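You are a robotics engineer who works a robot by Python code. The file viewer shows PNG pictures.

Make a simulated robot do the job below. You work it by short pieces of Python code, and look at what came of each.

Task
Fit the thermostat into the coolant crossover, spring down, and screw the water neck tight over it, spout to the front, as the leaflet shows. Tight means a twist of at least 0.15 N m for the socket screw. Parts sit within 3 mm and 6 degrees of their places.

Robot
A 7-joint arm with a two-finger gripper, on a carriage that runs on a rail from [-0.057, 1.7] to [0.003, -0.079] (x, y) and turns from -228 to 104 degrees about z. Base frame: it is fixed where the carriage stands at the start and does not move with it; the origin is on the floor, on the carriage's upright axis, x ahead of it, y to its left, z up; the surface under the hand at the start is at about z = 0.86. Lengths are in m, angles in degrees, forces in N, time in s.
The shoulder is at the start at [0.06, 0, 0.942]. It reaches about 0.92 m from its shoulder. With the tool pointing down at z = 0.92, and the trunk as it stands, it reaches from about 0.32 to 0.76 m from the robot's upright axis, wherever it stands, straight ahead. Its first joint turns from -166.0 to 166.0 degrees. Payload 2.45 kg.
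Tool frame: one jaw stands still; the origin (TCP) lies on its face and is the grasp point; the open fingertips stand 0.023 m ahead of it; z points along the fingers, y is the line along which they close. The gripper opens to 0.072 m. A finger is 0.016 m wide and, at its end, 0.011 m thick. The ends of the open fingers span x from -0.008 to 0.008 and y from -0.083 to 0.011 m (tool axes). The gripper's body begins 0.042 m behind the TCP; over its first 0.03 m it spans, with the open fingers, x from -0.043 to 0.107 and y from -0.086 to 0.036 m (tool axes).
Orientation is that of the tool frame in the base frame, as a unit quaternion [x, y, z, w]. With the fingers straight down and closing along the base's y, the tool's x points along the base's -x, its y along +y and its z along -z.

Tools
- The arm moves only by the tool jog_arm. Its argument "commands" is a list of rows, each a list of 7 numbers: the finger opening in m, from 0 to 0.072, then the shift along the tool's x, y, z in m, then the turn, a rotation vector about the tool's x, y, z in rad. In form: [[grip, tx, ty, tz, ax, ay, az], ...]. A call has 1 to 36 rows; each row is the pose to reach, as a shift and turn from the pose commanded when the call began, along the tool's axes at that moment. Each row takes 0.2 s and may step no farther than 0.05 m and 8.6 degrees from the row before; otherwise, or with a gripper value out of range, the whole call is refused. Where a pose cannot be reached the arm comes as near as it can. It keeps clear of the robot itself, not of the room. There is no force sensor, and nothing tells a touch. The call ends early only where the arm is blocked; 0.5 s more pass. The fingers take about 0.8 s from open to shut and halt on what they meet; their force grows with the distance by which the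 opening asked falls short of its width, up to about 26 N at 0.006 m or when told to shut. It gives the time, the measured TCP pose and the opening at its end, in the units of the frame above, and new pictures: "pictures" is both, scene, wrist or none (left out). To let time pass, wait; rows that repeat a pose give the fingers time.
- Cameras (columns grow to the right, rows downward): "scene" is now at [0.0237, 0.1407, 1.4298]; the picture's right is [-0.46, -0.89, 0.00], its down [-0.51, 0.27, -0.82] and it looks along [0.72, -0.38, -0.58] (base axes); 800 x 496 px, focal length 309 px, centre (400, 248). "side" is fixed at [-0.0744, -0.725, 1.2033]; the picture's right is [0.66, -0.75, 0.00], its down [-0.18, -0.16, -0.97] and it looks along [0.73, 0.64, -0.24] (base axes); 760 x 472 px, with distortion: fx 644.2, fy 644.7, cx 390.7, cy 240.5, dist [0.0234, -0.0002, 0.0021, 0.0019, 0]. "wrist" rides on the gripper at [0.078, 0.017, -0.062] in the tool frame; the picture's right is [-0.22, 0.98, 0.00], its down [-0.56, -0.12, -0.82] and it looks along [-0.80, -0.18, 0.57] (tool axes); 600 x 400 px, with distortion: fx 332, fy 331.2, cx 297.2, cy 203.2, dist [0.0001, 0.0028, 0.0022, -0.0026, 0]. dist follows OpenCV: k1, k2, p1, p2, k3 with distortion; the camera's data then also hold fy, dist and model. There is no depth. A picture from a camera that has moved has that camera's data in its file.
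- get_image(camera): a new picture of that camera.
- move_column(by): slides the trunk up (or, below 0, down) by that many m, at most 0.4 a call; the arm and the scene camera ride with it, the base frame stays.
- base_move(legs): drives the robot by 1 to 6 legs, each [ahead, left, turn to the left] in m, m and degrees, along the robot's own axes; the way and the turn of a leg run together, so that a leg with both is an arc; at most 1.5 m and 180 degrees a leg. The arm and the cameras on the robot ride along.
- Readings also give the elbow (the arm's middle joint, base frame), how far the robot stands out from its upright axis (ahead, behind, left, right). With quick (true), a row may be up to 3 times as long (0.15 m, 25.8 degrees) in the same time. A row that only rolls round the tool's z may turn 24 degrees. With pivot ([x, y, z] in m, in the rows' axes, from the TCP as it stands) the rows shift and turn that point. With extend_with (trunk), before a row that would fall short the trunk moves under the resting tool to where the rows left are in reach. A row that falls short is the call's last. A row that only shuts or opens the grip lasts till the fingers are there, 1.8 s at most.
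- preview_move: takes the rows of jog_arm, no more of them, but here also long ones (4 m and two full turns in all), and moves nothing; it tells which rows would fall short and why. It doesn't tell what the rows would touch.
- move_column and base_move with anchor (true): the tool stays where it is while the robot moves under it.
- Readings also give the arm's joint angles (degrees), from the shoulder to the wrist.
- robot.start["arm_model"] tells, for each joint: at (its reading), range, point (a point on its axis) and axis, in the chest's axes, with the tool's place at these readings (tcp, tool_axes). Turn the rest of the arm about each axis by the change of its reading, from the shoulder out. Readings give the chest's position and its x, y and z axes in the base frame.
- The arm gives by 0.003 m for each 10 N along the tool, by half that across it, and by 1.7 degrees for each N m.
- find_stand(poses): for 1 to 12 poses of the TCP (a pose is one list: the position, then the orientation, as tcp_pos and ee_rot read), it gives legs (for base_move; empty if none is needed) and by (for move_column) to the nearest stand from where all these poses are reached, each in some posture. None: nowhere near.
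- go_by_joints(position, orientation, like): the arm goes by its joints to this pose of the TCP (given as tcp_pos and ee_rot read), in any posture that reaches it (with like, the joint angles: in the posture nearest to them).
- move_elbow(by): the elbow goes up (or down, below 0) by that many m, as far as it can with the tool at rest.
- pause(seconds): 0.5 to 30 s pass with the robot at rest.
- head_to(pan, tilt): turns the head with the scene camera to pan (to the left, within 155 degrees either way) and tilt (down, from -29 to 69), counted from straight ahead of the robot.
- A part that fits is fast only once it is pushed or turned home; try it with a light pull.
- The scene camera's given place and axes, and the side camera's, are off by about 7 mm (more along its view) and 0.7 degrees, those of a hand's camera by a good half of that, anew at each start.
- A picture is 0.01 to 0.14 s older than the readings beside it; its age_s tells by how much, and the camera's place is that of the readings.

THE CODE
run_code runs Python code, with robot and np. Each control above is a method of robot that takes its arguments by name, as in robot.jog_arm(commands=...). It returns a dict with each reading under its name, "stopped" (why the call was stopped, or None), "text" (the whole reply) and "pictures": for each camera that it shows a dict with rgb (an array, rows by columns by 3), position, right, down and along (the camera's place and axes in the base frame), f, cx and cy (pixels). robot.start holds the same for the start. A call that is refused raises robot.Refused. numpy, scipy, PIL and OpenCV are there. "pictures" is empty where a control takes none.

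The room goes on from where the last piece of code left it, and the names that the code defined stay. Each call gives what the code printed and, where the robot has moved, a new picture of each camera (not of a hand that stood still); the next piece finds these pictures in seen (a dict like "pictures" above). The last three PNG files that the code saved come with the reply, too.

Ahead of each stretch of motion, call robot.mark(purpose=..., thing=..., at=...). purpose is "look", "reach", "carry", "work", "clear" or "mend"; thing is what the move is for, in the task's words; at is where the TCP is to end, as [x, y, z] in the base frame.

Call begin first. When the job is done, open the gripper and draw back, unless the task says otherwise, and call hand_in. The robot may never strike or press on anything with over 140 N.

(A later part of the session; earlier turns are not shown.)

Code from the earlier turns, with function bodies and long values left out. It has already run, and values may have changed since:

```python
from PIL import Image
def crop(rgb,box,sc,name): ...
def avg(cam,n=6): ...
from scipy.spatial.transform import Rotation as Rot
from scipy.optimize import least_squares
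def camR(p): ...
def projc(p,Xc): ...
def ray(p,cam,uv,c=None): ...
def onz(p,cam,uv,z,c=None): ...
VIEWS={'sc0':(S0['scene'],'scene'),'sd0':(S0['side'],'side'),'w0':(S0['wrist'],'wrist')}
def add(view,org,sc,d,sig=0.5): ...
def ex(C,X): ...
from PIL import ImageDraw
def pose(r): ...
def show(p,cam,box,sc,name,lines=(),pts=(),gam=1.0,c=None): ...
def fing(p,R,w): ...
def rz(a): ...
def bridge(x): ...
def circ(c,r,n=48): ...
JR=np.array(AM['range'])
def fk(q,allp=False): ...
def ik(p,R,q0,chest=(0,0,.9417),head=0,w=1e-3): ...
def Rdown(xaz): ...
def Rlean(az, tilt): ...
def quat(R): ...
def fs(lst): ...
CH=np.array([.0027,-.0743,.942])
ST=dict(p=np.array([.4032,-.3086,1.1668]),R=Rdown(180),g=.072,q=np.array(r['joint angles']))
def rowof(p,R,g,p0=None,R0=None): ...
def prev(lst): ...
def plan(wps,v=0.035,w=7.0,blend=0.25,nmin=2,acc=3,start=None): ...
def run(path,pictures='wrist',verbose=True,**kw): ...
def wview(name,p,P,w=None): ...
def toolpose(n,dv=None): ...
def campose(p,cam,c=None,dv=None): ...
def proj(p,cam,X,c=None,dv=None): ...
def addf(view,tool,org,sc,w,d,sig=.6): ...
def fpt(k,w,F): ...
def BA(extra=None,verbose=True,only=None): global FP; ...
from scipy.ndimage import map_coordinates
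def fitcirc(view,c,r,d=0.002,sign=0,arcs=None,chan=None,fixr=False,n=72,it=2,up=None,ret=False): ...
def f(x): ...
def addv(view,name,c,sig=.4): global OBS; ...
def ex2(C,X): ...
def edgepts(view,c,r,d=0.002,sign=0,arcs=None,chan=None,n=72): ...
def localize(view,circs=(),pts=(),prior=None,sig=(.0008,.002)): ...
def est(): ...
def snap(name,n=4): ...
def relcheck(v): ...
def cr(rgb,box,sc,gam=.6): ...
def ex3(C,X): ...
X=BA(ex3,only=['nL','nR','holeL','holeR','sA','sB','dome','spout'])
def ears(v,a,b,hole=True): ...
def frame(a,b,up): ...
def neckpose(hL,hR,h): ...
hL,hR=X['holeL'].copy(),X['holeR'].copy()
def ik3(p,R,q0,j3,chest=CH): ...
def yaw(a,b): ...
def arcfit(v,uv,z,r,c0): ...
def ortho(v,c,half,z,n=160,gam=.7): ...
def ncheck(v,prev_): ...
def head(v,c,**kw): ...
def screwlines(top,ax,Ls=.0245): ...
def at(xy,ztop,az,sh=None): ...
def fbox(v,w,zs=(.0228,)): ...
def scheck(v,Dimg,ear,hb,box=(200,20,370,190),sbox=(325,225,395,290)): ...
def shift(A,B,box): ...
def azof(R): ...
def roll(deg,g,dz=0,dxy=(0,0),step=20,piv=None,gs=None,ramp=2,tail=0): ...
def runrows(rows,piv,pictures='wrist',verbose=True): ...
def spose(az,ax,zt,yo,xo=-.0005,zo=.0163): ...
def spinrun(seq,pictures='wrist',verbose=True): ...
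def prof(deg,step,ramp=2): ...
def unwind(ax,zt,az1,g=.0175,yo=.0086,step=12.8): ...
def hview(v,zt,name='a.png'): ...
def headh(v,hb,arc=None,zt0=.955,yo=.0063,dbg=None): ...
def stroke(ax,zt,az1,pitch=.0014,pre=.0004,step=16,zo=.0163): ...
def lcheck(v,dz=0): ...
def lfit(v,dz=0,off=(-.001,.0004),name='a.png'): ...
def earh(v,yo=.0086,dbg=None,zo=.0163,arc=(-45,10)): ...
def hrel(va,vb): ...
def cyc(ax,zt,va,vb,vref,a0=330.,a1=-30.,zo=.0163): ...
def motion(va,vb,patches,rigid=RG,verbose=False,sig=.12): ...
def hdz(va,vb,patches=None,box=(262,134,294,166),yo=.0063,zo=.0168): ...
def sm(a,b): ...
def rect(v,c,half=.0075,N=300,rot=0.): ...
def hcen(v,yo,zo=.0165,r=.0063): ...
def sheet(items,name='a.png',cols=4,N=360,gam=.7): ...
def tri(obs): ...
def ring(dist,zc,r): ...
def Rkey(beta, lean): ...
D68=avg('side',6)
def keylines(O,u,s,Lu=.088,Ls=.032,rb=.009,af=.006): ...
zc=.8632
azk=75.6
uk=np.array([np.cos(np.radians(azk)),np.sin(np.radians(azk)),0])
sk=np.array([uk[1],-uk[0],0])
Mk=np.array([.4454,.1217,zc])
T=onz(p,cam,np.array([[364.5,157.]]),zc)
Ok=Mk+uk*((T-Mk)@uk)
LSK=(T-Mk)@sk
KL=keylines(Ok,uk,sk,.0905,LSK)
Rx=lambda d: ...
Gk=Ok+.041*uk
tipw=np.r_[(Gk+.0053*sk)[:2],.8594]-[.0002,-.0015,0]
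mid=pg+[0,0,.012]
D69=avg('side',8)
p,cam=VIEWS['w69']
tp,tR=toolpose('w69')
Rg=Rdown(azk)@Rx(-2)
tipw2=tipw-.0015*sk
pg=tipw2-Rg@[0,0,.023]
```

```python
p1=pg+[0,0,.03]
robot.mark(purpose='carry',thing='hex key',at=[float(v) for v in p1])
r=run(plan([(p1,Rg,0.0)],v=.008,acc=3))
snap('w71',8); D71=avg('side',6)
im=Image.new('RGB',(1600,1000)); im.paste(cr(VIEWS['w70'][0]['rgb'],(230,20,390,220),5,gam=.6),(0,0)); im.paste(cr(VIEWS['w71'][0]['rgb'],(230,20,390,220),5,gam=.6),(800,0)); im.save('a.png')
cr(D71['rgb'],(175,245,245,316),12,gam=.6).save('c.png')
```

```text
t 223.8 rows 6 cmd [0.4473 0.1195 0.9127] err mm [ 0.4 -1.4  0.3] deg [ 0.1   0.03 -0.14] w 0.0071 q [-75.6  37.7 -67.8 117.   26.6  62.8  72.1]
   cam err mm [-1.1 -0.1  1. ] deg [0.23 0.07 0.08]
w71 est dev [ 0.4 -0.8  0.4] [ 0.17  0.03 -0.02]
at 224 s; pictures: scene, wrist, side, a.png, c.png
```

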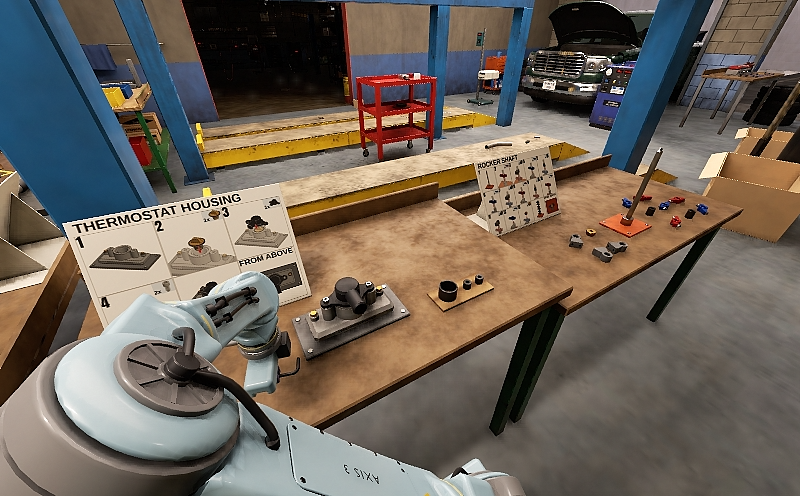

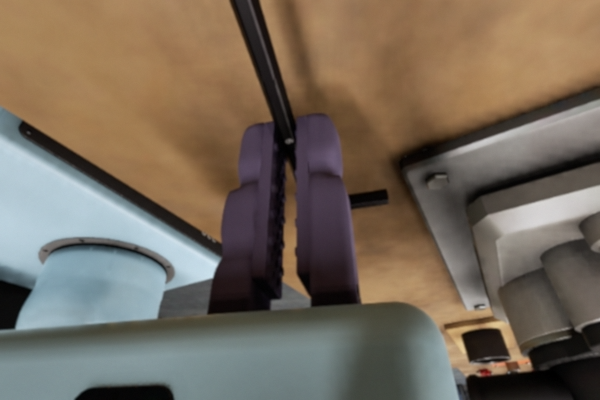

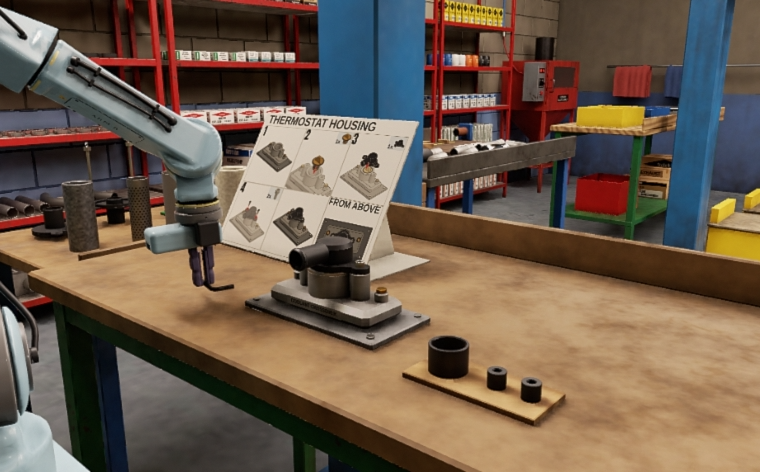

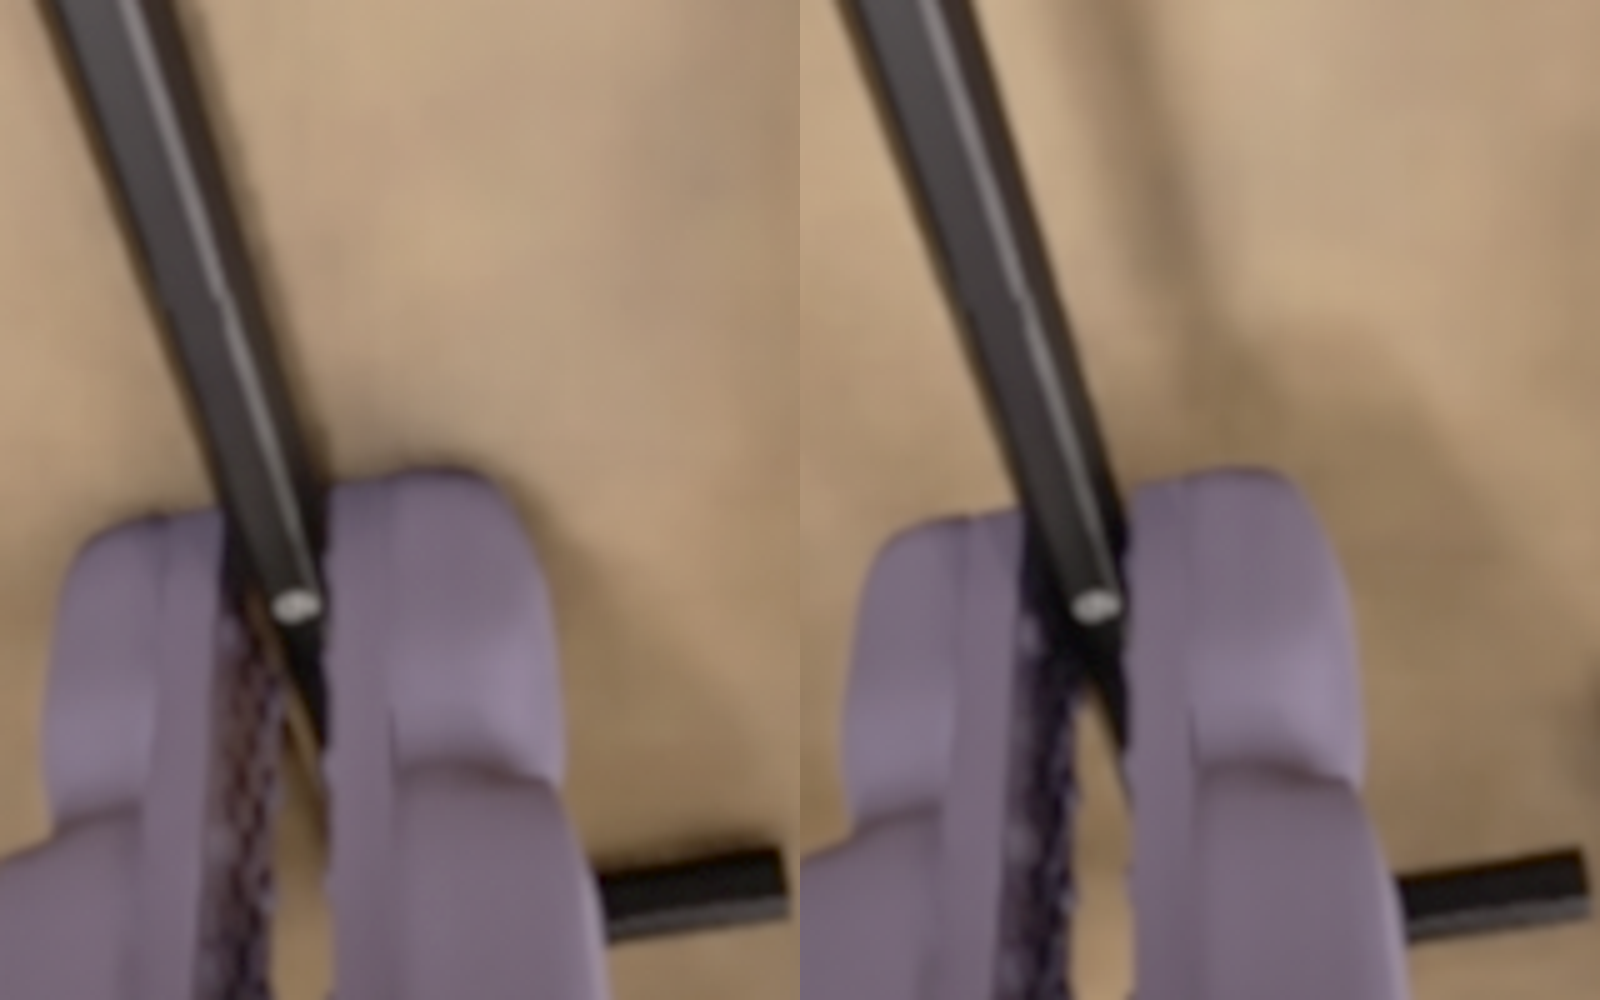

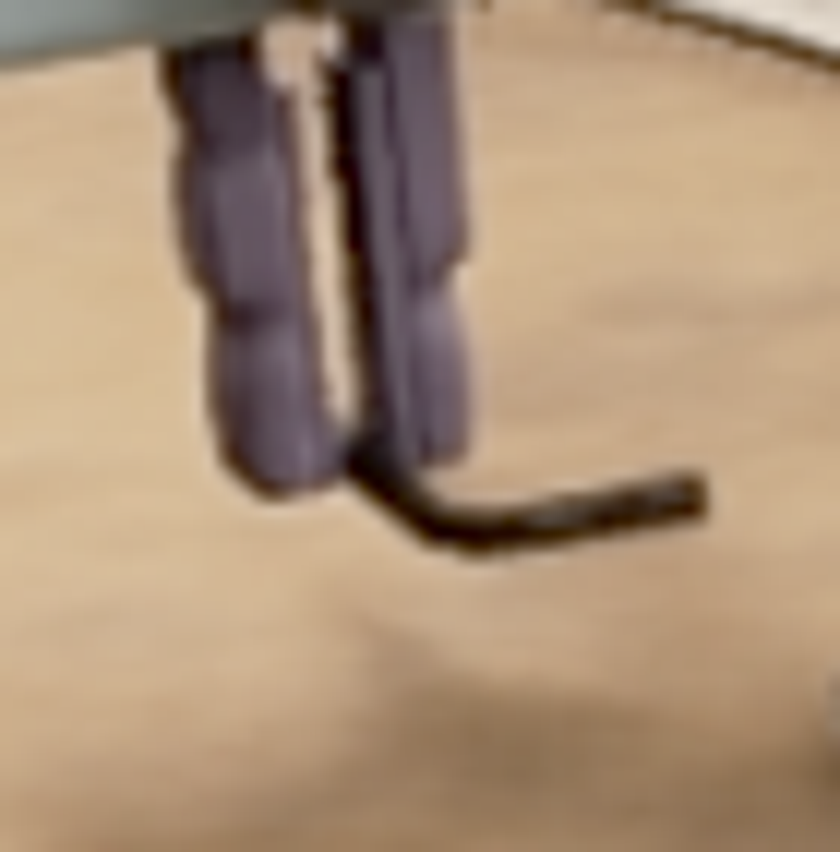

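```python
def keyin(v,tip_uv,mark_uv):
    p,cam=VIEWS[v]; tp,tR=toolpose(v)
    T=onz(p,cam,np.array([tip_uv]),zc); M=onz(p,cam,np.array([mark_uv]),zc+.003)-[0,0,.003]
    return tR.T@(T-tp),tR.T@(M-tp),tR.T@np.array([0,0,-1.])
KT,KM,Kn=keyin('w70',(230+786/5,20+884/5),(230+297/5,20+606/5)); print(KT,KM,Kn)
Ku=np.array([1.,0,0]); Ku-=Kn*(Ku@Kn); Ku/=np.linalg.norm(Ku); Ks=np.cross(Kn,Ku)
print('Ls',(KT-KM)@Ks,'d mark',(KM-KT)@Ku,Ks)
KF=np.c_[Ku,Ks,Kn]   # key axes (long, short, normal) in the tool frame
def kpose(tip,beta,dlean=0.):
    b=np.radians(beta); n=np.array([np.cos(b),np.sin(b),0]); s=np.array([0,0,-1.]); u=np.cross(s,n)
    R=np.c_[u,s,n]@Rx(dlean)@KF.T
    return np.array(tip)-R@KT,R
def KLt(v):
    tp,tR=toolpose(v); F=tR@KF; O=tp+tR@KT-F[:,1]*LSK
    return keylines(O,F[:,0],F[:,1],.0897,LSK)
show(*VIEWS['w71'],(220,20,400,220),6,'a.png',KLt('w71'),gam=.6)
ZH=.9512
pR,RR=kpose([hR[0],hR[1],ZH+.006],87); print(pR,np.round(RR,3))
w1=(np.array([.45,.10,1.01]),Rdown(66)@Rx(8),0.)
w2=(np.array([.53,-.07,1.05]),Rdown(22)@Rx(55),0.)
w3=(pR+[0,0,.035],RR,0.)
path=plan([w1,w2,w3,(pR,RR,0.,.012)],v=.028,w=6.5,blend=.3)
print(len(path)); q=ST['q'].copy()
for p,R,g in path:
    q,e=ik(p,R,q,chest=CH,w=1e-2)
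    if e>.3: print('err',e)
print(np.round(q))
for b in (70,55,40):
    q,e=ik(*kpose([hR[0],hR[1],ZH-.004],b),q,chest=CH,w=1e-2); print(b,np.round(q),round(e,2))
pv=robot.preview_move(commands=[rowof(*a) for a in path][:33]+[rowof(*kpose([hR[0],hR[1],ZH-.004],b),0.) for b in (87,65,40)]); print(pv['text'])
```

```text
[-0.0412  0.0285  0.0214] [ 0.0029 -0.0031  0.0204] [-0.0026 -0.034   0.9994]
Ls 0.03166989711358597 d mark 0.044174212855827566 [-0.      0.9994  0.034 ]
[ 0.5849 -0.1449  0.9865] [[ 0.998 -0.002  0.055]
 [-0.055 -0.034  0.998]
 [ 0.    -0.999 -0.034]]
25
[ 11.  48. -24.  90.   9. 163.  55.]
70 [  2.  48. -40. 103.  23. 163.  51.] 0.01
55 [ -5.  48. -51. 114.  35. 164.  52.] 0.01
40 [-14.  51. -62. 125.  50. 164.  56.] 0.01
every row is in reach
at 224 s; pictures: scene, wrist, side, a.png
```

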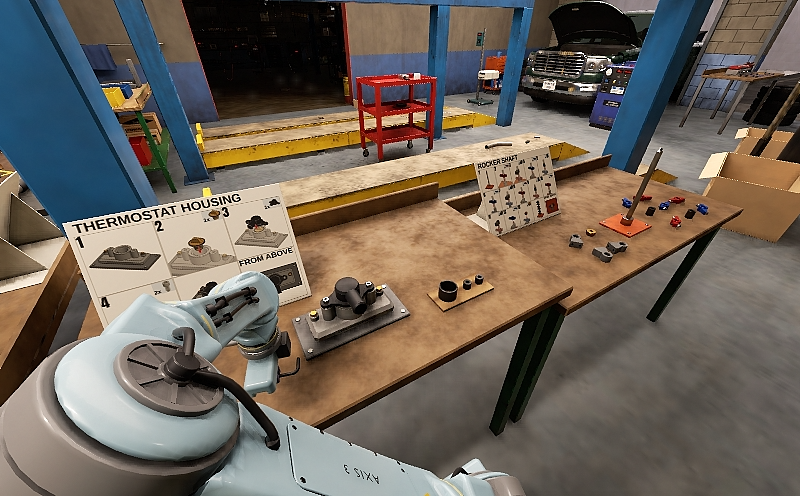

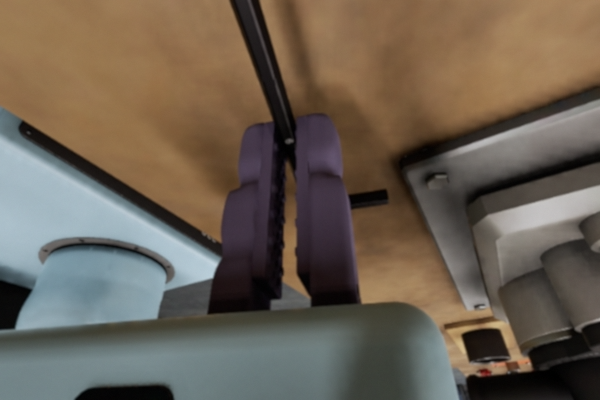

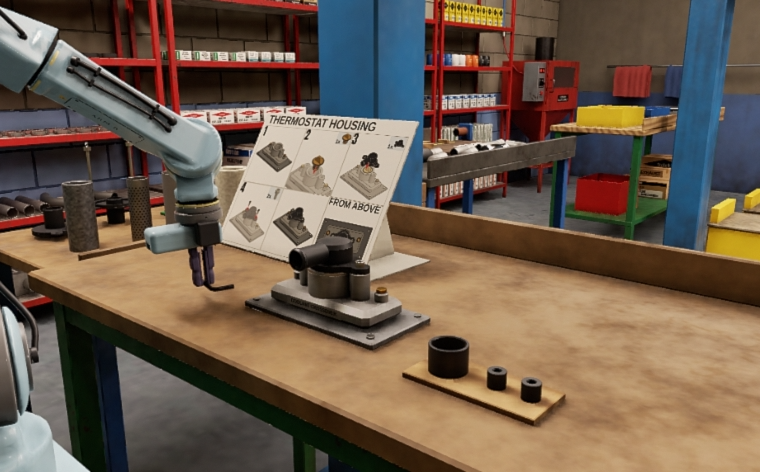

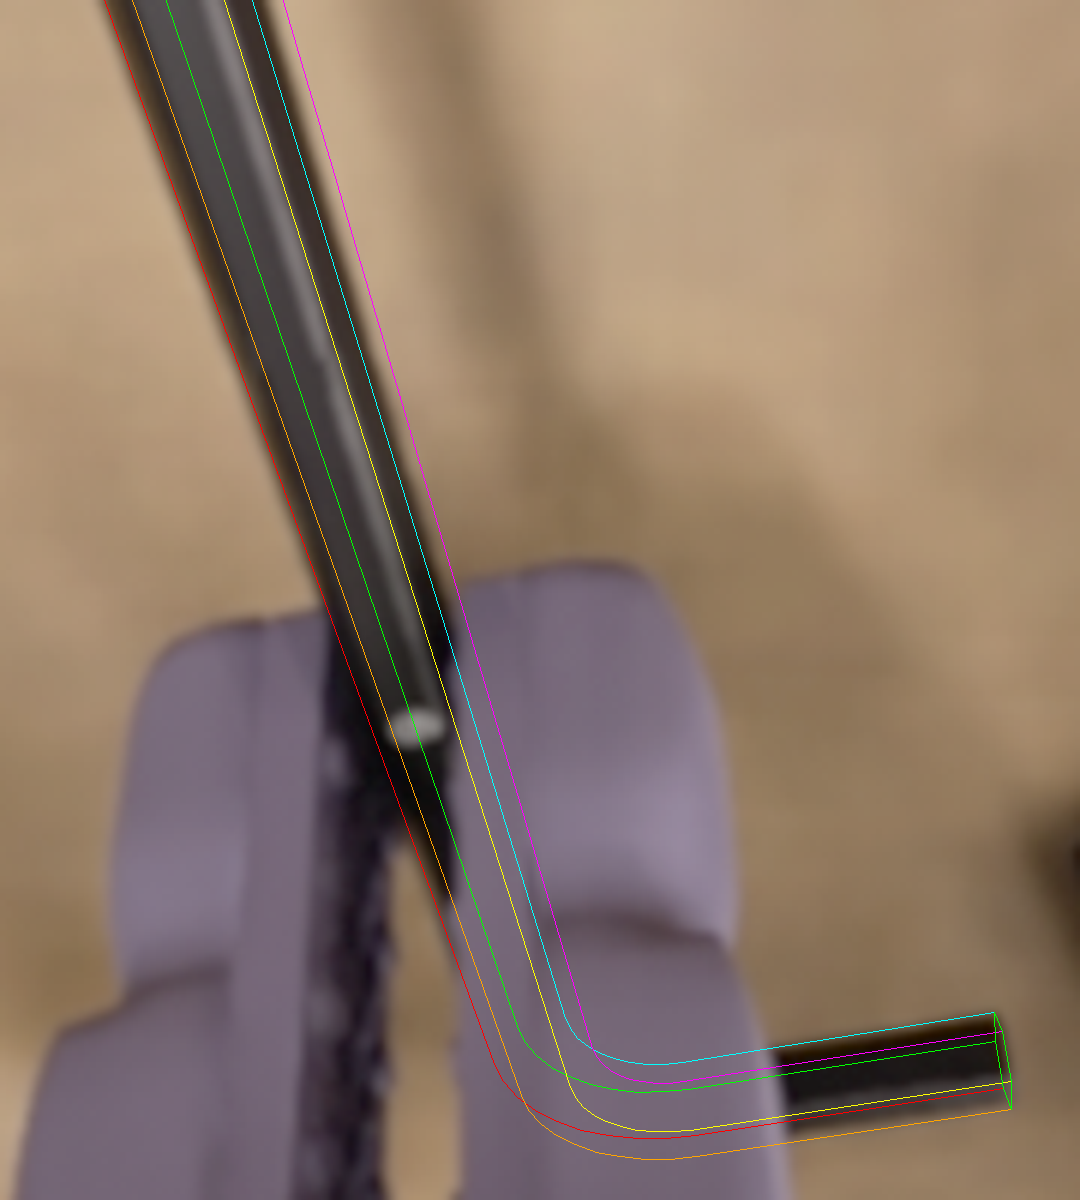

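```python
def swivel(p,R,q0,n=14):
    out=[]; q=np.array(q0,float)
    for q3 in np.linspace(-90,100,n):
        best=None
        for tr in range(6):
            qi=q.copy() if tr==0 else np.array([np.random.uniform(-60,90),40,q3,100,np.random.uniform(-150,150),np.random.uniform(40,150),np.random.uniform(-150,150)])
            def f(x):
                a,b=fk(x); return np.r_[(a+CH-p)*100,Rot.from_matrix(b@R.T).as_rotvec()*30,(x[2]-q3)*.1]
            lo=JR[:,0].copy(); hi=JR[:,1].copy(); lo[5]=0; hi[5]=180; lo[6]=-360; hi[6]=360
            so=least_squares(f,np.clip(qi,lo+.1,hi-.1),bounds=(lo,hi))
            if so.cost<1e-3 and so.x[1]>0: best=so.x; break
        if best is not None:
            q=best; ps=fk(q,True)[2]; print('  ',np.round(q),'elbow',np.round(ps[3]+CH,2))
for b in (87,50):
    print('R',b); swivel(*kpose([hR[0],hR[1],ZH-.004],b),[11,48,-24,90,9,150,55],n=9)
for b in (27,):
    print('R',b); swivel(*kpose([hR[0],hR[1],ZH-.004],b),[11,48,-24,90,60,120,55],n=9)
```

```text
R 87
   [ 14.  48. -19.  90.  15. 152.  64.] elbow [ 0.38 -0.17  1.19]
   [ 29.  47.   5.  90.  25. 127.  87.] elbow [ 0.34 -0.23  1.19]
   [ 44.  50.  29.  90.  24. 108. 103.] elbow [ 0.31 -0.29  1.18]
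   [ 56.  59.  52.  90.  17.  91. 121.] elbow [ 0.29 -0.36  1.13]
   [ 64.  74.  76.  90.  -1.  77. 145.] elbow [ 0.27 -0.41  1.05]
   [ 65.  93. 100.  90. -31.  74. 172.] elbow [ 0.27 -0.43  0.93]
R 50
   [ -0.  43. -42. 118.  55. 140.  69.] elbow [ 0.36 -0.1   1.22]
   [ 17.  36. -19. 118.  63. 115.  80.] elbow [ 0.32 -0.16  1.25]
   [ 35.  35.   5. 118.  67.  98.  87.] elbow [ 0.28 -0.22  1.25]
   [ 53.  38.  29. 118.  68.  80.  93.] elbow [ 0.25 -0.28  1.24]
   [ 68.  48.  52. 118.  68.  59. 101.] elbow [ 0.21 -0.36  1.2 ]
   [ 79.  66.  76. 118.  56.  30. 120.] elbow [ 0.17 -0.44  1.1 ]
   [ 80.  94. 100. 118. -49.  20. 221.] elbow [ 0.17 -0.47  0.92]
R 27
   [-20.  51. -66. 133.  74. 150.  71.] elbow [0.38 0.   1.19]
   [ -5.  36. -43. 133.  86. 120.  77.] elbow [ 0.33 -0.08  1.25]
   [ 13.  30. -19. 133.  91. 104.  78.] elbow [ 0.29 -0.14  1.28]
   [ 33.  29.   5. 133.  96.  91.  77.] elbow [ 0.26 -0.2   1.28]
   [ 52.  32.  29. 133. 100.  78.  75.] elbow [ 0.23 -0.25  1.27]
   [ 69.  41.  52. 133. 108.  61.  70.] elbow [ 0.19 -0.33  1.23]
   [ 82.  61.  76. 133. 129.  37.  51.] elbow [ 0.15 -0.42  1.13]
   [  83.   93.  100.  133. -158.   30.  -34.] elbow [ 0.15 -0.47  0.93]
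at 224 s; pictures: none, as the robot has not moved
```

```python
for p,R,g in path[::3]:
    pts=[p+R@KT]+[p+R@np.array([x,y,z]) for x in(-.043,.107) for y in(-.086,.036) for z in(-.042,-.072)]
    print(np.round(pts[0],3),'lowest body',round(min(a[2] for a in pts[1:]),3))
robot.mark(purpose='carry',thing='hex key',at=[float(v) for v in pR])
r=run(path); print(r['elbow'])
snap('w72',8); D72=avg('side',10); S72=avg('scene',6)
show(*VIEWS['w72'],(290,110,470,270),6,'a.png',KLt('w72')+[circ([hR[0],hR[1],ZH],.0065)],gam=.6)
show(D72,'side',(335,220,405,290),14,'c.png',KLt('w72')+[circ([hR[0],hR[1],ZH],.0065)],gam=.6)
```

```text
[0.465 0.07  0.901] lowest body 0.962
[0.459 0.054 0.966] lowest body 1.028
[0.463 0.015 0.988] lowest body 1.045
[ 0.473 -0.027  0.995] lowest body 1.043
[ 0.484 -0.065  1.006] lowest body 1.043
[ 0.502 -0.093  1.007] lowest body 1.03
[ 0.526 -0.11   0.997] lowest body 1.003
[ 0.544 -0.122  0.98 ] lowest body 0.975
[ 0.545 -0.122  0.957] lowest body 0.952
t 229.3 rows 25 cmd [ 0.5849 -0.1449  0.9865] err mm [-0.3 -0.1 -0.4] deg [-0.16 -0.13  0.15] w 0.0071 q [ 18.3  46.2 -12.4  89.9  19.4 144.4  72.3]
   cam err mm [-0.7  0.7  2.1] deg [-0.14 -0.14  0.05]
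[0.3646, -0.181, 1.195]
w72 est dev [-0.2  0.3  0.4] [-0.15 -0.14  0.11]
at 229 s; pictures: scene, wrist, side, a.png, c.png
```

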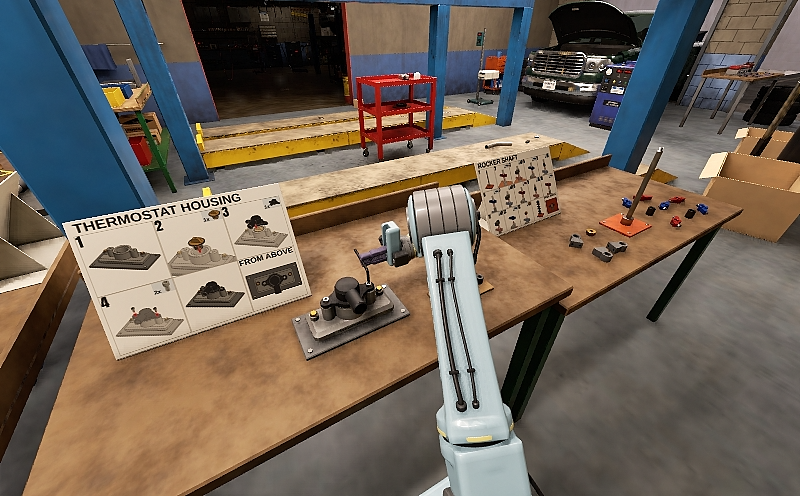

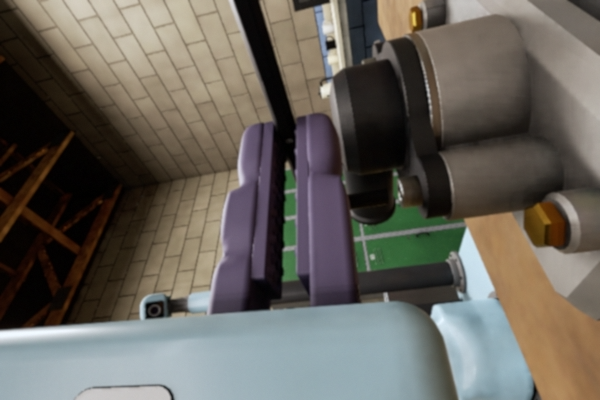

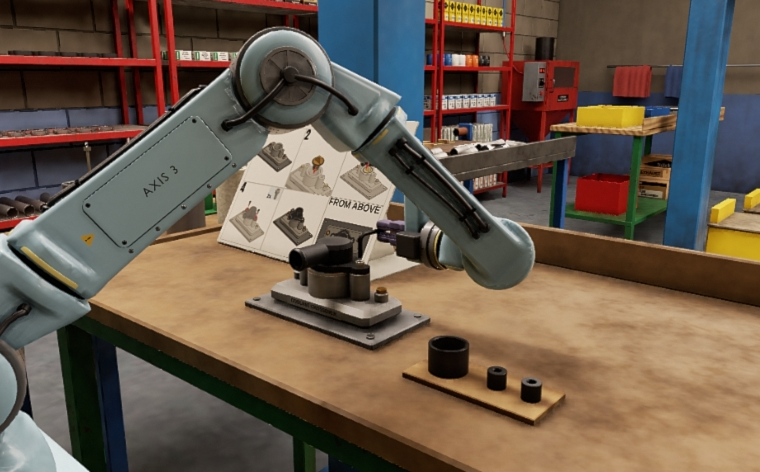

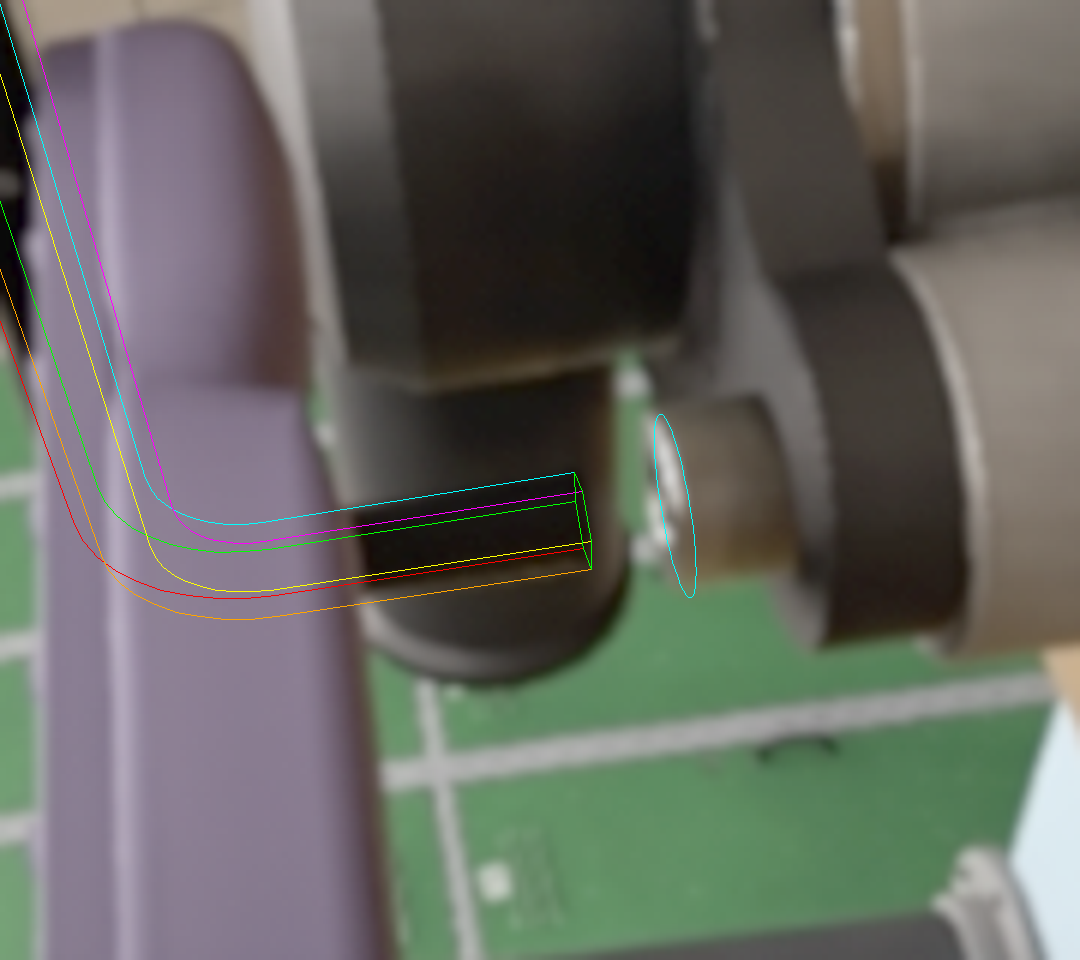

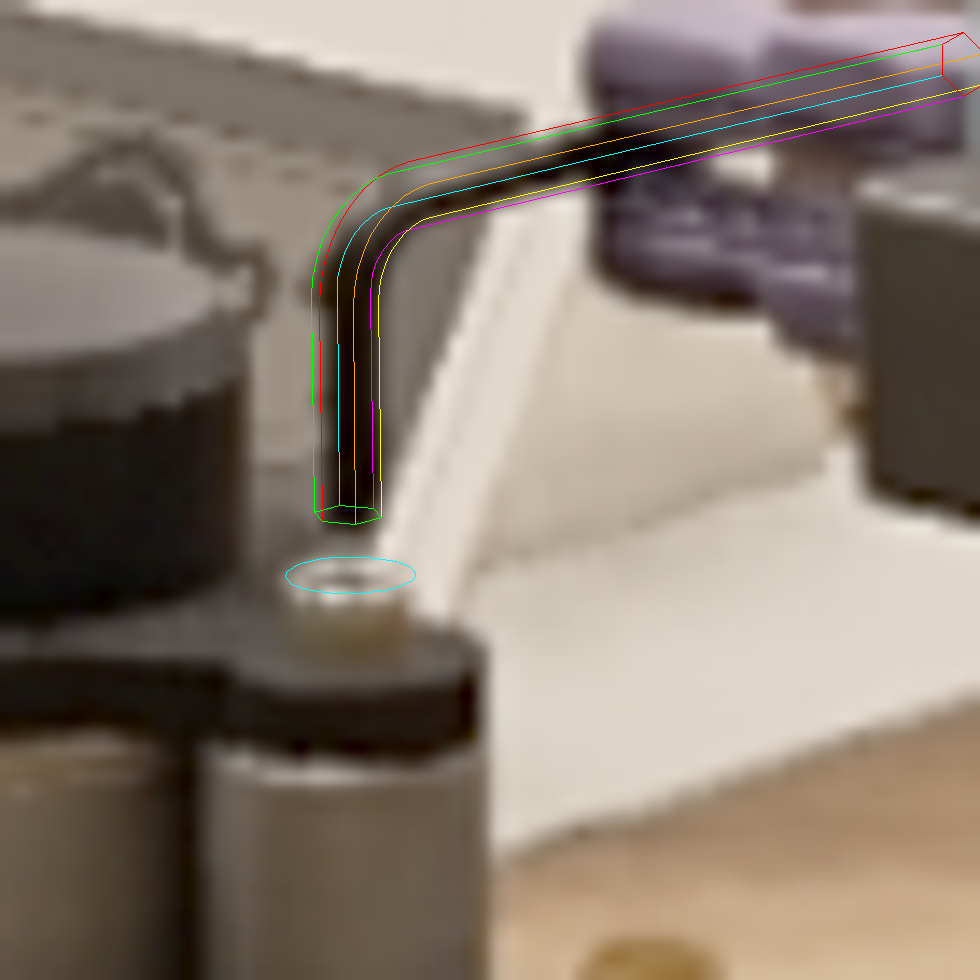

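```python
import matplotlib; matplotlib.use('Agg'); import matplotlib.pyplot as plt
def strip(p,cam,c,z0,z1,half=.011,ppm=30):
    """picture rectified onto the upright plane through c that faces the camera; returns img, lateral axis"""
    t,_=campose(p,cam); d=(np.array(c)-t)[:2]; d/=np.linalg.norm(d); e=np.array([d[1],-d[0],0])
    xs=np.linspace(-half,half,int(2*half*1e3*ppm)); zs=np.linspace(z1,z0,int((z1-z0)*1e3*ppm))
    XX,ZZ=np.meshgrid(xs,zs); P=np.c_[c[0]+e[0]*XX.ravel(),c[1]+e[1]*XX.ravel(),ZZ.ravel()]; uv=proj(p,cam,P)
    im=np.stack([map_coordinates(p['rgb'][...,k].astype(float),[uv[:,1]-.5,uv[:,0]-.5],order=3,mode='nearest').reshape(XX.shape) for k in range(3)],-1).clip(0,255)
    return im,e,xs,zs
def strips(views,c,z0=.938,z1=.975,gam=.5,name='a.png',half=.011):
    fig,ax=plt.subplots(1,len(views),figsize=(5*len(views),9),dpi=100,squeeze=False)
    for a,(p,cam) in zip(ax[0],views):
        im,e,xs,zs=strip(p,cam,c,z0,z1,half=half,ppm=15)
        a.imshow((im/255)**gam,extent=[-half*1e3,half*1e3,(z0-ZH)*1e3,(z1-ZH)*1e3]); a.set_title('%s right=az %.0f'%(cam,np.degrees(np.arctan2(e[1],e[0]))))
        a.set_xticks(range(-10,11,2)); a.set_yticks(range(int((z0-ZH)*1e3)//2*2+2,int((z1-ZH)*1e3),2))
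        for x in (-6.5,-3,0,3,6.5): a.axvline(x,color='r',lw=.4)
        a.axhline(0,color='c',lw=.4)
    plt.tight_layout(); plt.savefig(name); plt.close()
strips([VIEWS['w72'],(D72,'side'),(S72,'scene')],np.r_[hR[:2],ZH])
tp,tR=toolpose('w72'); print('model tip',(tp+tR@KT-np.r_[hR[:2],ZH])*1e3, shift(VIEWS['w71'][0]['rgb'],VIEWS['w72'][0]['rgb'],(66,378,186,399)))
cr(VIEWS['w72'][0]['rgb'],(345,165,435,230),12,gam=.3).save('b.png')
```

```text
Traceback (most recent call last):
  File "code108", line 1, in <module>
    import matplotlib; matplotlib.use('Agg'); import matplotlib.pyplot as plt
    ^^^^^^^^^^^^^^^^^
ModuleNotFoundError: No module named 'matplotlib'
at 229 s; pictures: none, as the robot has not moved
```

```python
def strip(p,cam,c,z0,z1,half=.011,ppm=30):
    t,_=campose(p,cam); d=(np.array(c)-t)[:2]; d/=np.linalg.norm(d); e=np.array([d[1],-d[0],0])
    xs=np.linspace(-half,half,int(round(2*half*1e3*ppm))); zs=np.linspace(z1,z0,int(round((z1-z0)*1e3*ppm)))
    XX,ZZ=np.meshgrid(xs,zs); P=np.c_[c[0]+e[0]*XX.ravel(),c[1]+e[1]*XX.ravel(),ZZ.ravel()]; uv=proj(p,cam,P)
    im=np.stack([map_coordinates(p['rgb'][...,k].astype(float),[uv[:,1]-.5,uv[:,0]-.5],order=3,mode='nearest').reshape(XX.shape) for k in range(3)],-1).clip(0,255)
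    return im,e,xs,zs
def strips(views,c,z0=.938,z1=.975,gam=.45,name='a.png',half=.012,ppm=20):
    W=int(round(2*half*1e3*ppm)); H=int(round((z1-z0)*1e3*ppm)); out=Image.new('RGB',((W+10)*len(views),H))
    for i,(p,cam) in enumerate(views):
        im,e,xs,zs=strip(p,cam,c,z0,z1,half,ppm); a=Image.fromarray((255*(im/255)**gam).astype(np.uint8)); d=ImageDraw.Draw(a)
        for x in (-6.5,-3,0,3,6.5):
            for y in range(0,H,12): d.line([(W/2+x*ppm,y),(W/2+x*ppm,y+2)],fill='red')
        for z in range(-12,24,2):
            y=(z1-ZH-z*1e-3)*1e3*ppm; d.line([(0,y),(W if z==0 else 12,y)],fill='cyan'); d.text((14,y-5),str(z),fill='cyan')
        d.text((W-170,3),'%s right=az %.0f'%(cam,np.degrees(np.arctan2(e[1],e[0]))),fill='yellow'); out.paste(a,((W+10)*i,0))
    out.save(name)
strips([VIEWS['w72'],(D72,'side'),(S72,'scene')],np.r_[hR[:2],ZH])
tp,tR=toolpose('w72'); print('model tip',(tp+tR@KT-np.r_[hR[:2],ZH])*1e3, shift(VIEWS['w71'][0]['rgb'],VIEWS['w72'][0]['rgb'],(66,378,186,399)))
cr(VIEWS['w72'][0]['rgb'],(345,165,435,230),12,gam=.3).save('b.png')
```

```text
Traceback (most recent call last):
  File "code109", line 18, in <module>
    tp,tR=toolpose('w72'); print('model tip',(tp+tR@KT-np.r_[hR[:2],ZH])*1e3, shift(VIEWS['w71'][0]['rgb'],VIEWS['w72'][0]['rgb'],(66,378,186,399)))
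                                                                              ~~~~~^^^^^^^^^^^^^^^^^^^^^^^^^^^^^^^^^^^^^^^^^^^^^^^^^^^^^^^^^^^^^^^^
  File "code54", line 5, in shift
    cc,M=cv2.findTransformECC(a,b,M,cv2.MOTION_TRANSLATION,(3,100,1e-5),None,1)
         ~~~~~~~~~~~~~~~~~~~~^^^^^^^^^^^^^^^^^^^^^^^^^^^^^^^^^^^^^^^^^^^^^^^^^^
cv2.error: OpenCV(4.12.0) /io/opencv/modules/video/src/ecc.cpp:589: error: (-7:Iterations do not converge) The algorithm stopped before its convergence. The correlation is going to be minimized. Images may be uncorrelated or non-overlapped in function 'findTransformECC'
at 229 s; pictures: a.png
```

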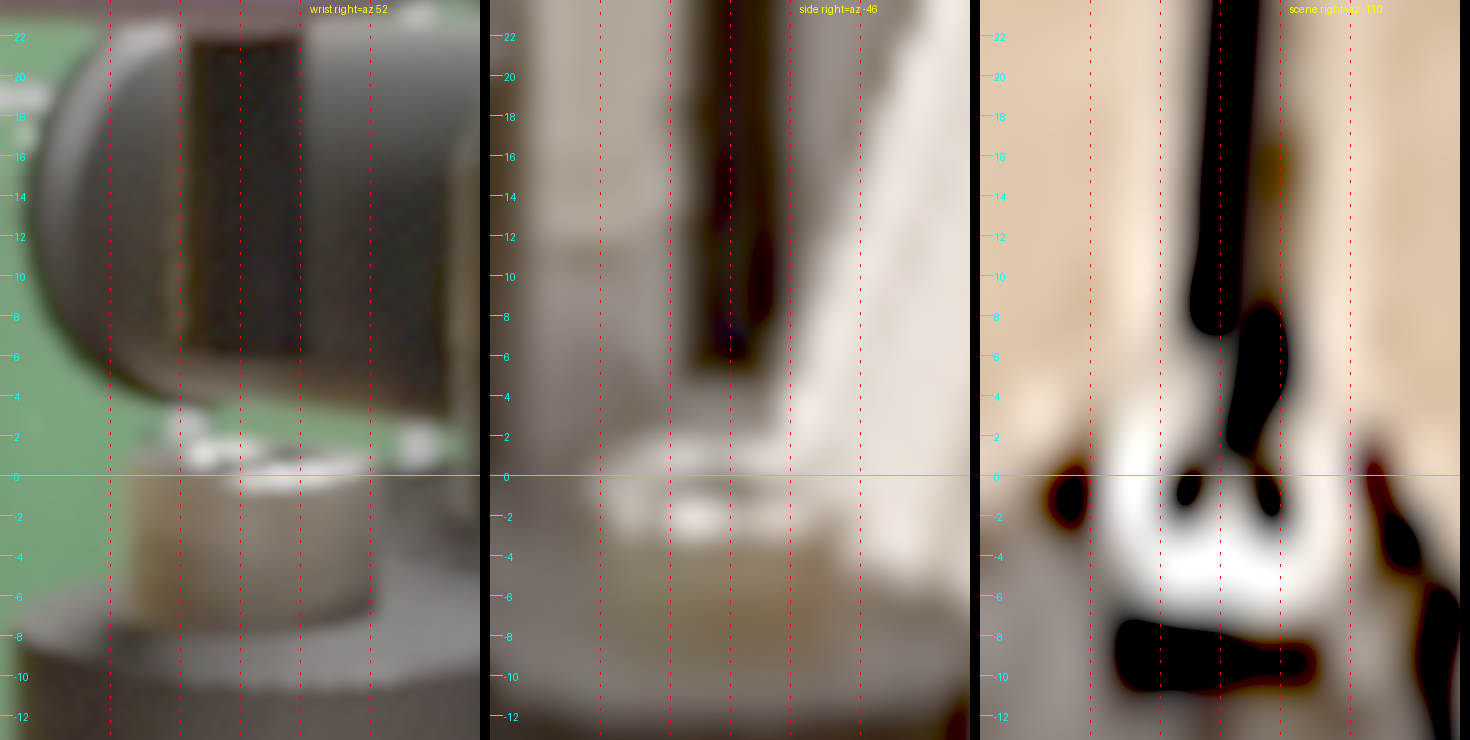

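```python
KS=dict(tip=np.array([hR[0],hR[1],ZH+.006]),b=87.,dl=0.)
def kgo(tip,b=None,dl=None,v=.0025,w=3.,acc=2,g=0.,via=()):
    b=KS['b'] if b is None else b; dl=KS['dl'] if dl is None else dl
    wps=[kpose(*a)+(g,) for a in via]+[kpose(tip,b,dl)+(g,)]
    r=run(plan(wps,v=v,w=w,acc=acc,blend=.2)); KS.update(tip=np.array(tip),b=b,dl=dl); return r
def look(n,h,scene=True):
    global DD,SS
    snap('w%d'%n,8); DD[n]=avg('side',10); vs=[VIEWS['w%d'%n],(DD[n],'side')]
    if scene: SS[n]=avg('scene',8); vs.append((SS[n],'scene'))
    strips(vs,np.r_[h[:2],ZH])
DD={72:D72}; SS={72:S72}
t1=KS['tip']+[0,.0006,-.0072]
robot.mark(purpose='carry',thing='hex key',at=[float(v) for v in kpose(t1,87)[0]])
r=kgo(t1)
look(73,hR)
print('key in side',shift(DD[72]['rgb'],DD[73]['rgb'],(378,222,420,246)))
im=Image.new('RGB',(1600,1000)); im.paste(cr(VIEWS['w72'][0]['rgb'],(250,20,450,270),4,gam=.45),(0,0)); im.paste(cr(VIEWS['w73'][0]['rgb'],(250,20,450,270),4,gam=.45),(800,0)); im.save('b.png')
```

```text
t 230.4 rows 4 cmd [ 0.5849 -0.1443  0.9793] err mm [ 0.9 -2.7  0.8] deg [ 0.25  0.18 -0.02] w 0.0076 q [ 18.4  47.  -12.3  89.9  19.5 144.3  72. ]
   cam err mm [-1.1 -1.5  0.8] deg [0.09 0.2  0.03]
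w73 est dev [ 0.3 -1.7  0.6] [0.16 0.19 0.03]
key in side (array([0.27, 4.52]), 0.964)
at 230 s; pictures: scene, wrist, side, a.png, b.png
```

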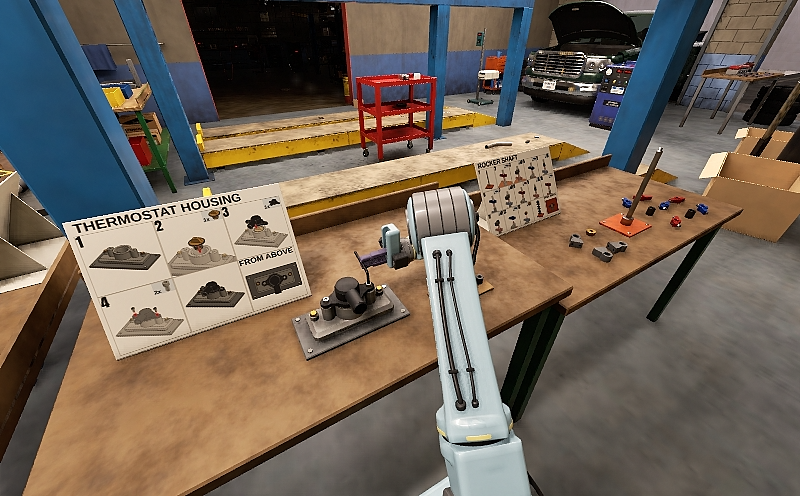

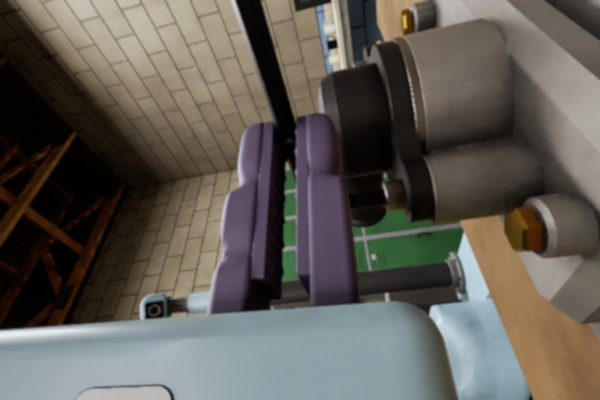

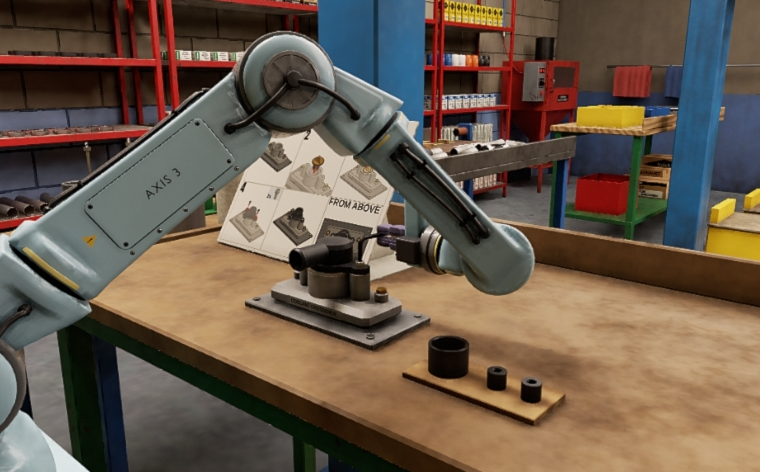

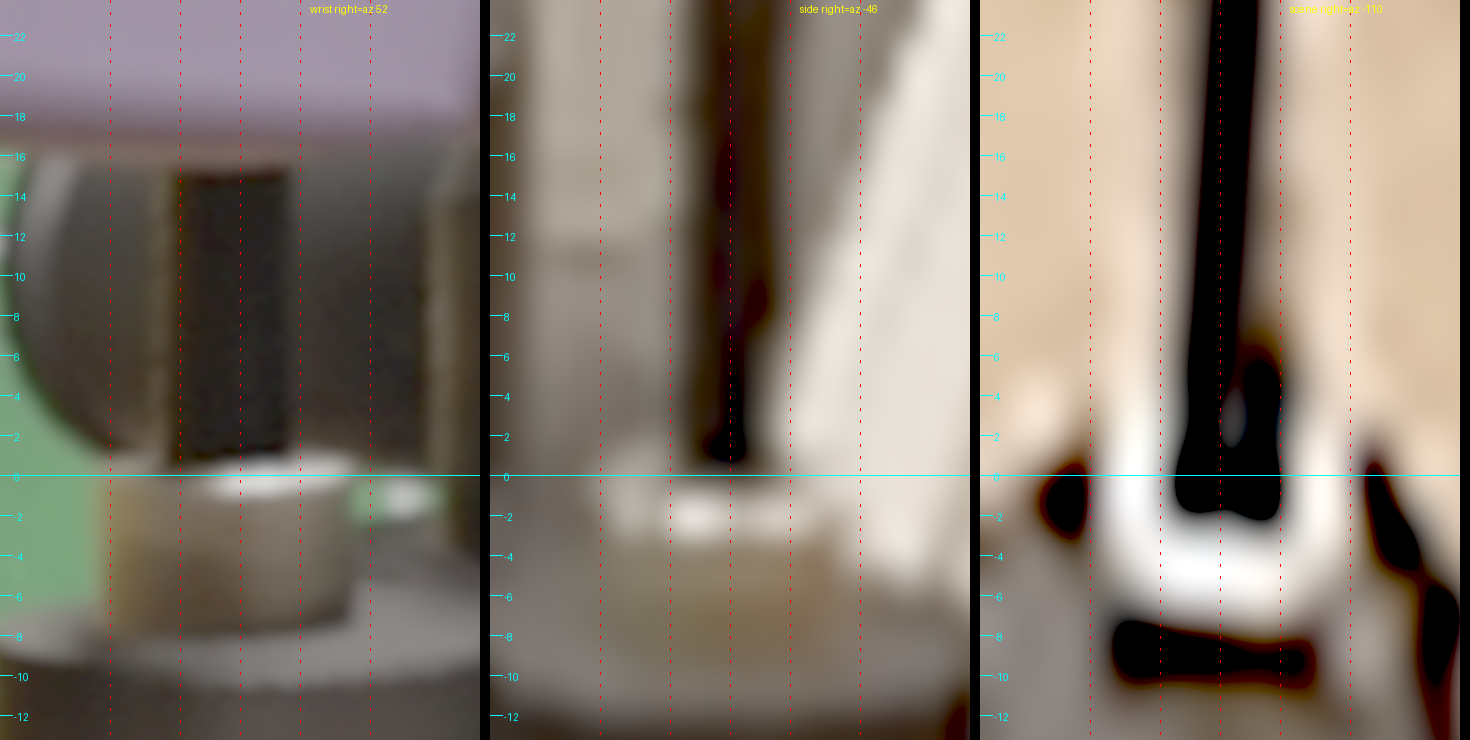

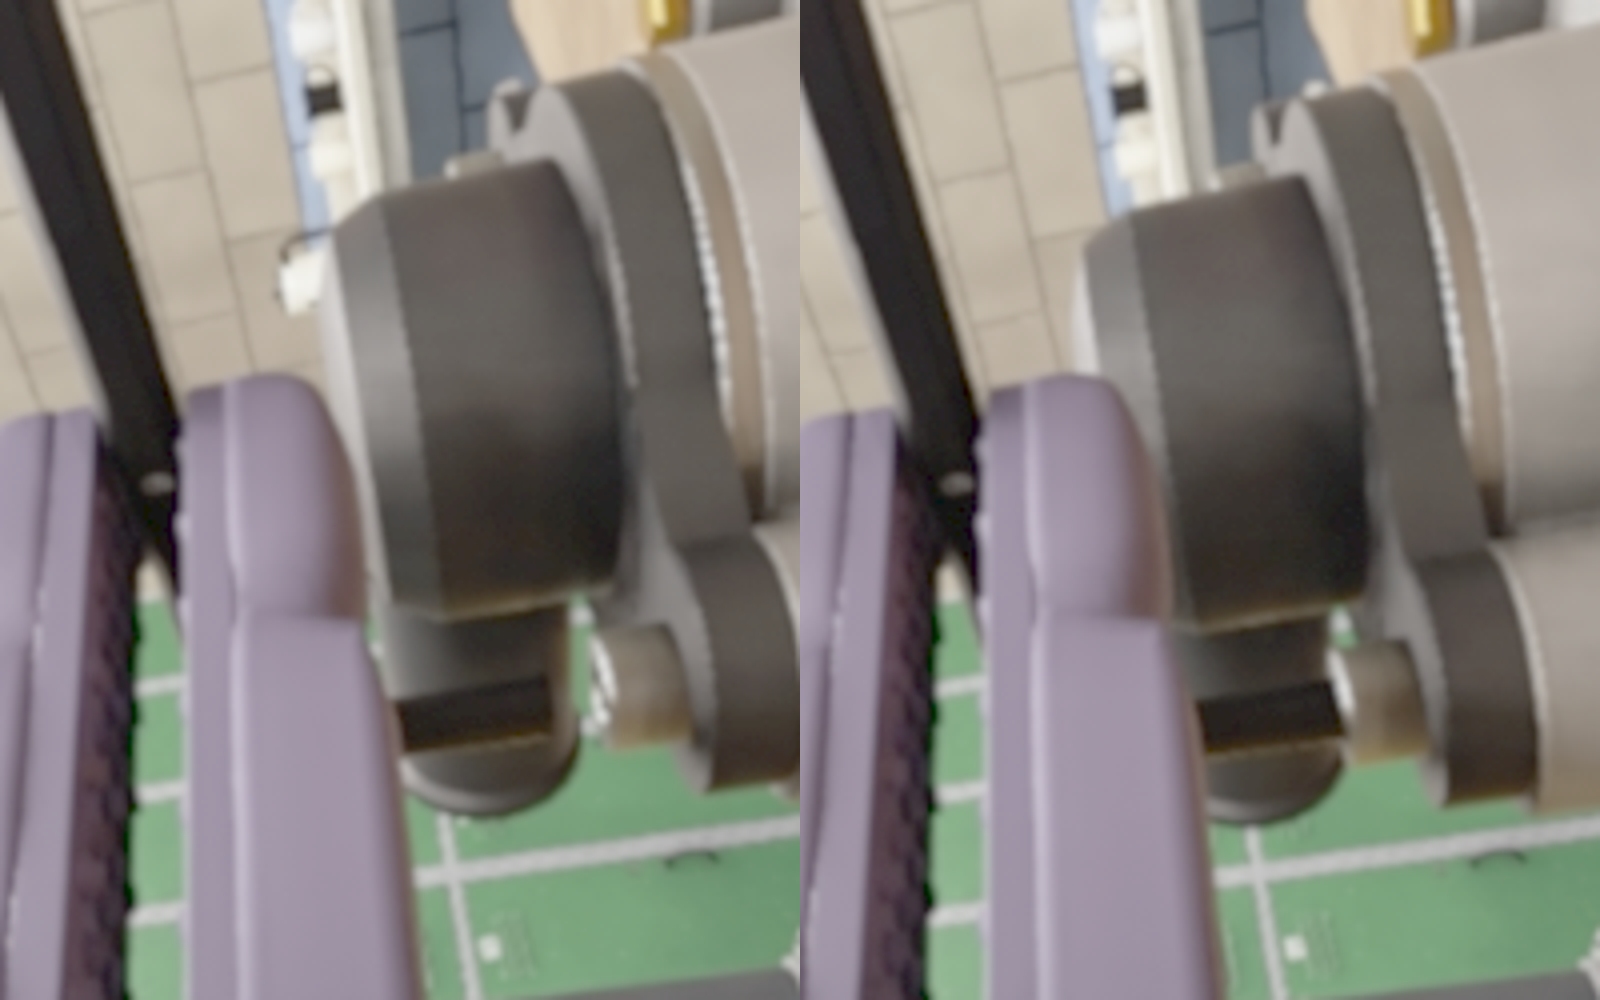

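```python
t1=KS['tip']+[0,0,-.003]
robot.mark(purpose='carry',thing='hex key',at=[float(v) for v in kpose(t1,87)[0]])
r=kgo(t1,v=.0015)
look(74,hR)
print('hand in side',shift(DD[73]['rgb'],DD[74]['rgb'],(378,226,420,250)))
def two(a,b,box=(250,20,450,270),sc=4,name='b.png'):
    im=Image.new('RGB',(2*(box[2]-box[0])*sc,(box[3]-box[1])*sc)); im.paste(cr(VIEWS[a][0]['rgb'],box,sc,gam=.45),(0,0)); im.paste(cr(VIEWS[b][0]['rgb'],box,sc,gam=.45),((box[2]-box[0])*sc,0)); im.save(name)
two('w73','w74')
```

```text
t 231.3 rows 4 cmd [ 0.5849 -0.1443  0.9763] err mm [ 2.7 -1.8  2.1] deg [ 0.42  0.34 -0.18] w 0.0083 q [ 18.3  47.2 -12.3  90.   19.8 144.3  72.1]
   cam err mm [ 0.2 -0.4  1.9] deg [ 0.43  0.46 -0.24]
w74 est dev [ 1.6 -0.6  2.2] [ 0.42  0.42 -0.16]
hand in side (array([-0.27,  0.57]), 0.979)
at 231 s; pictures: scene, wrist, side, a.png, b.png
```

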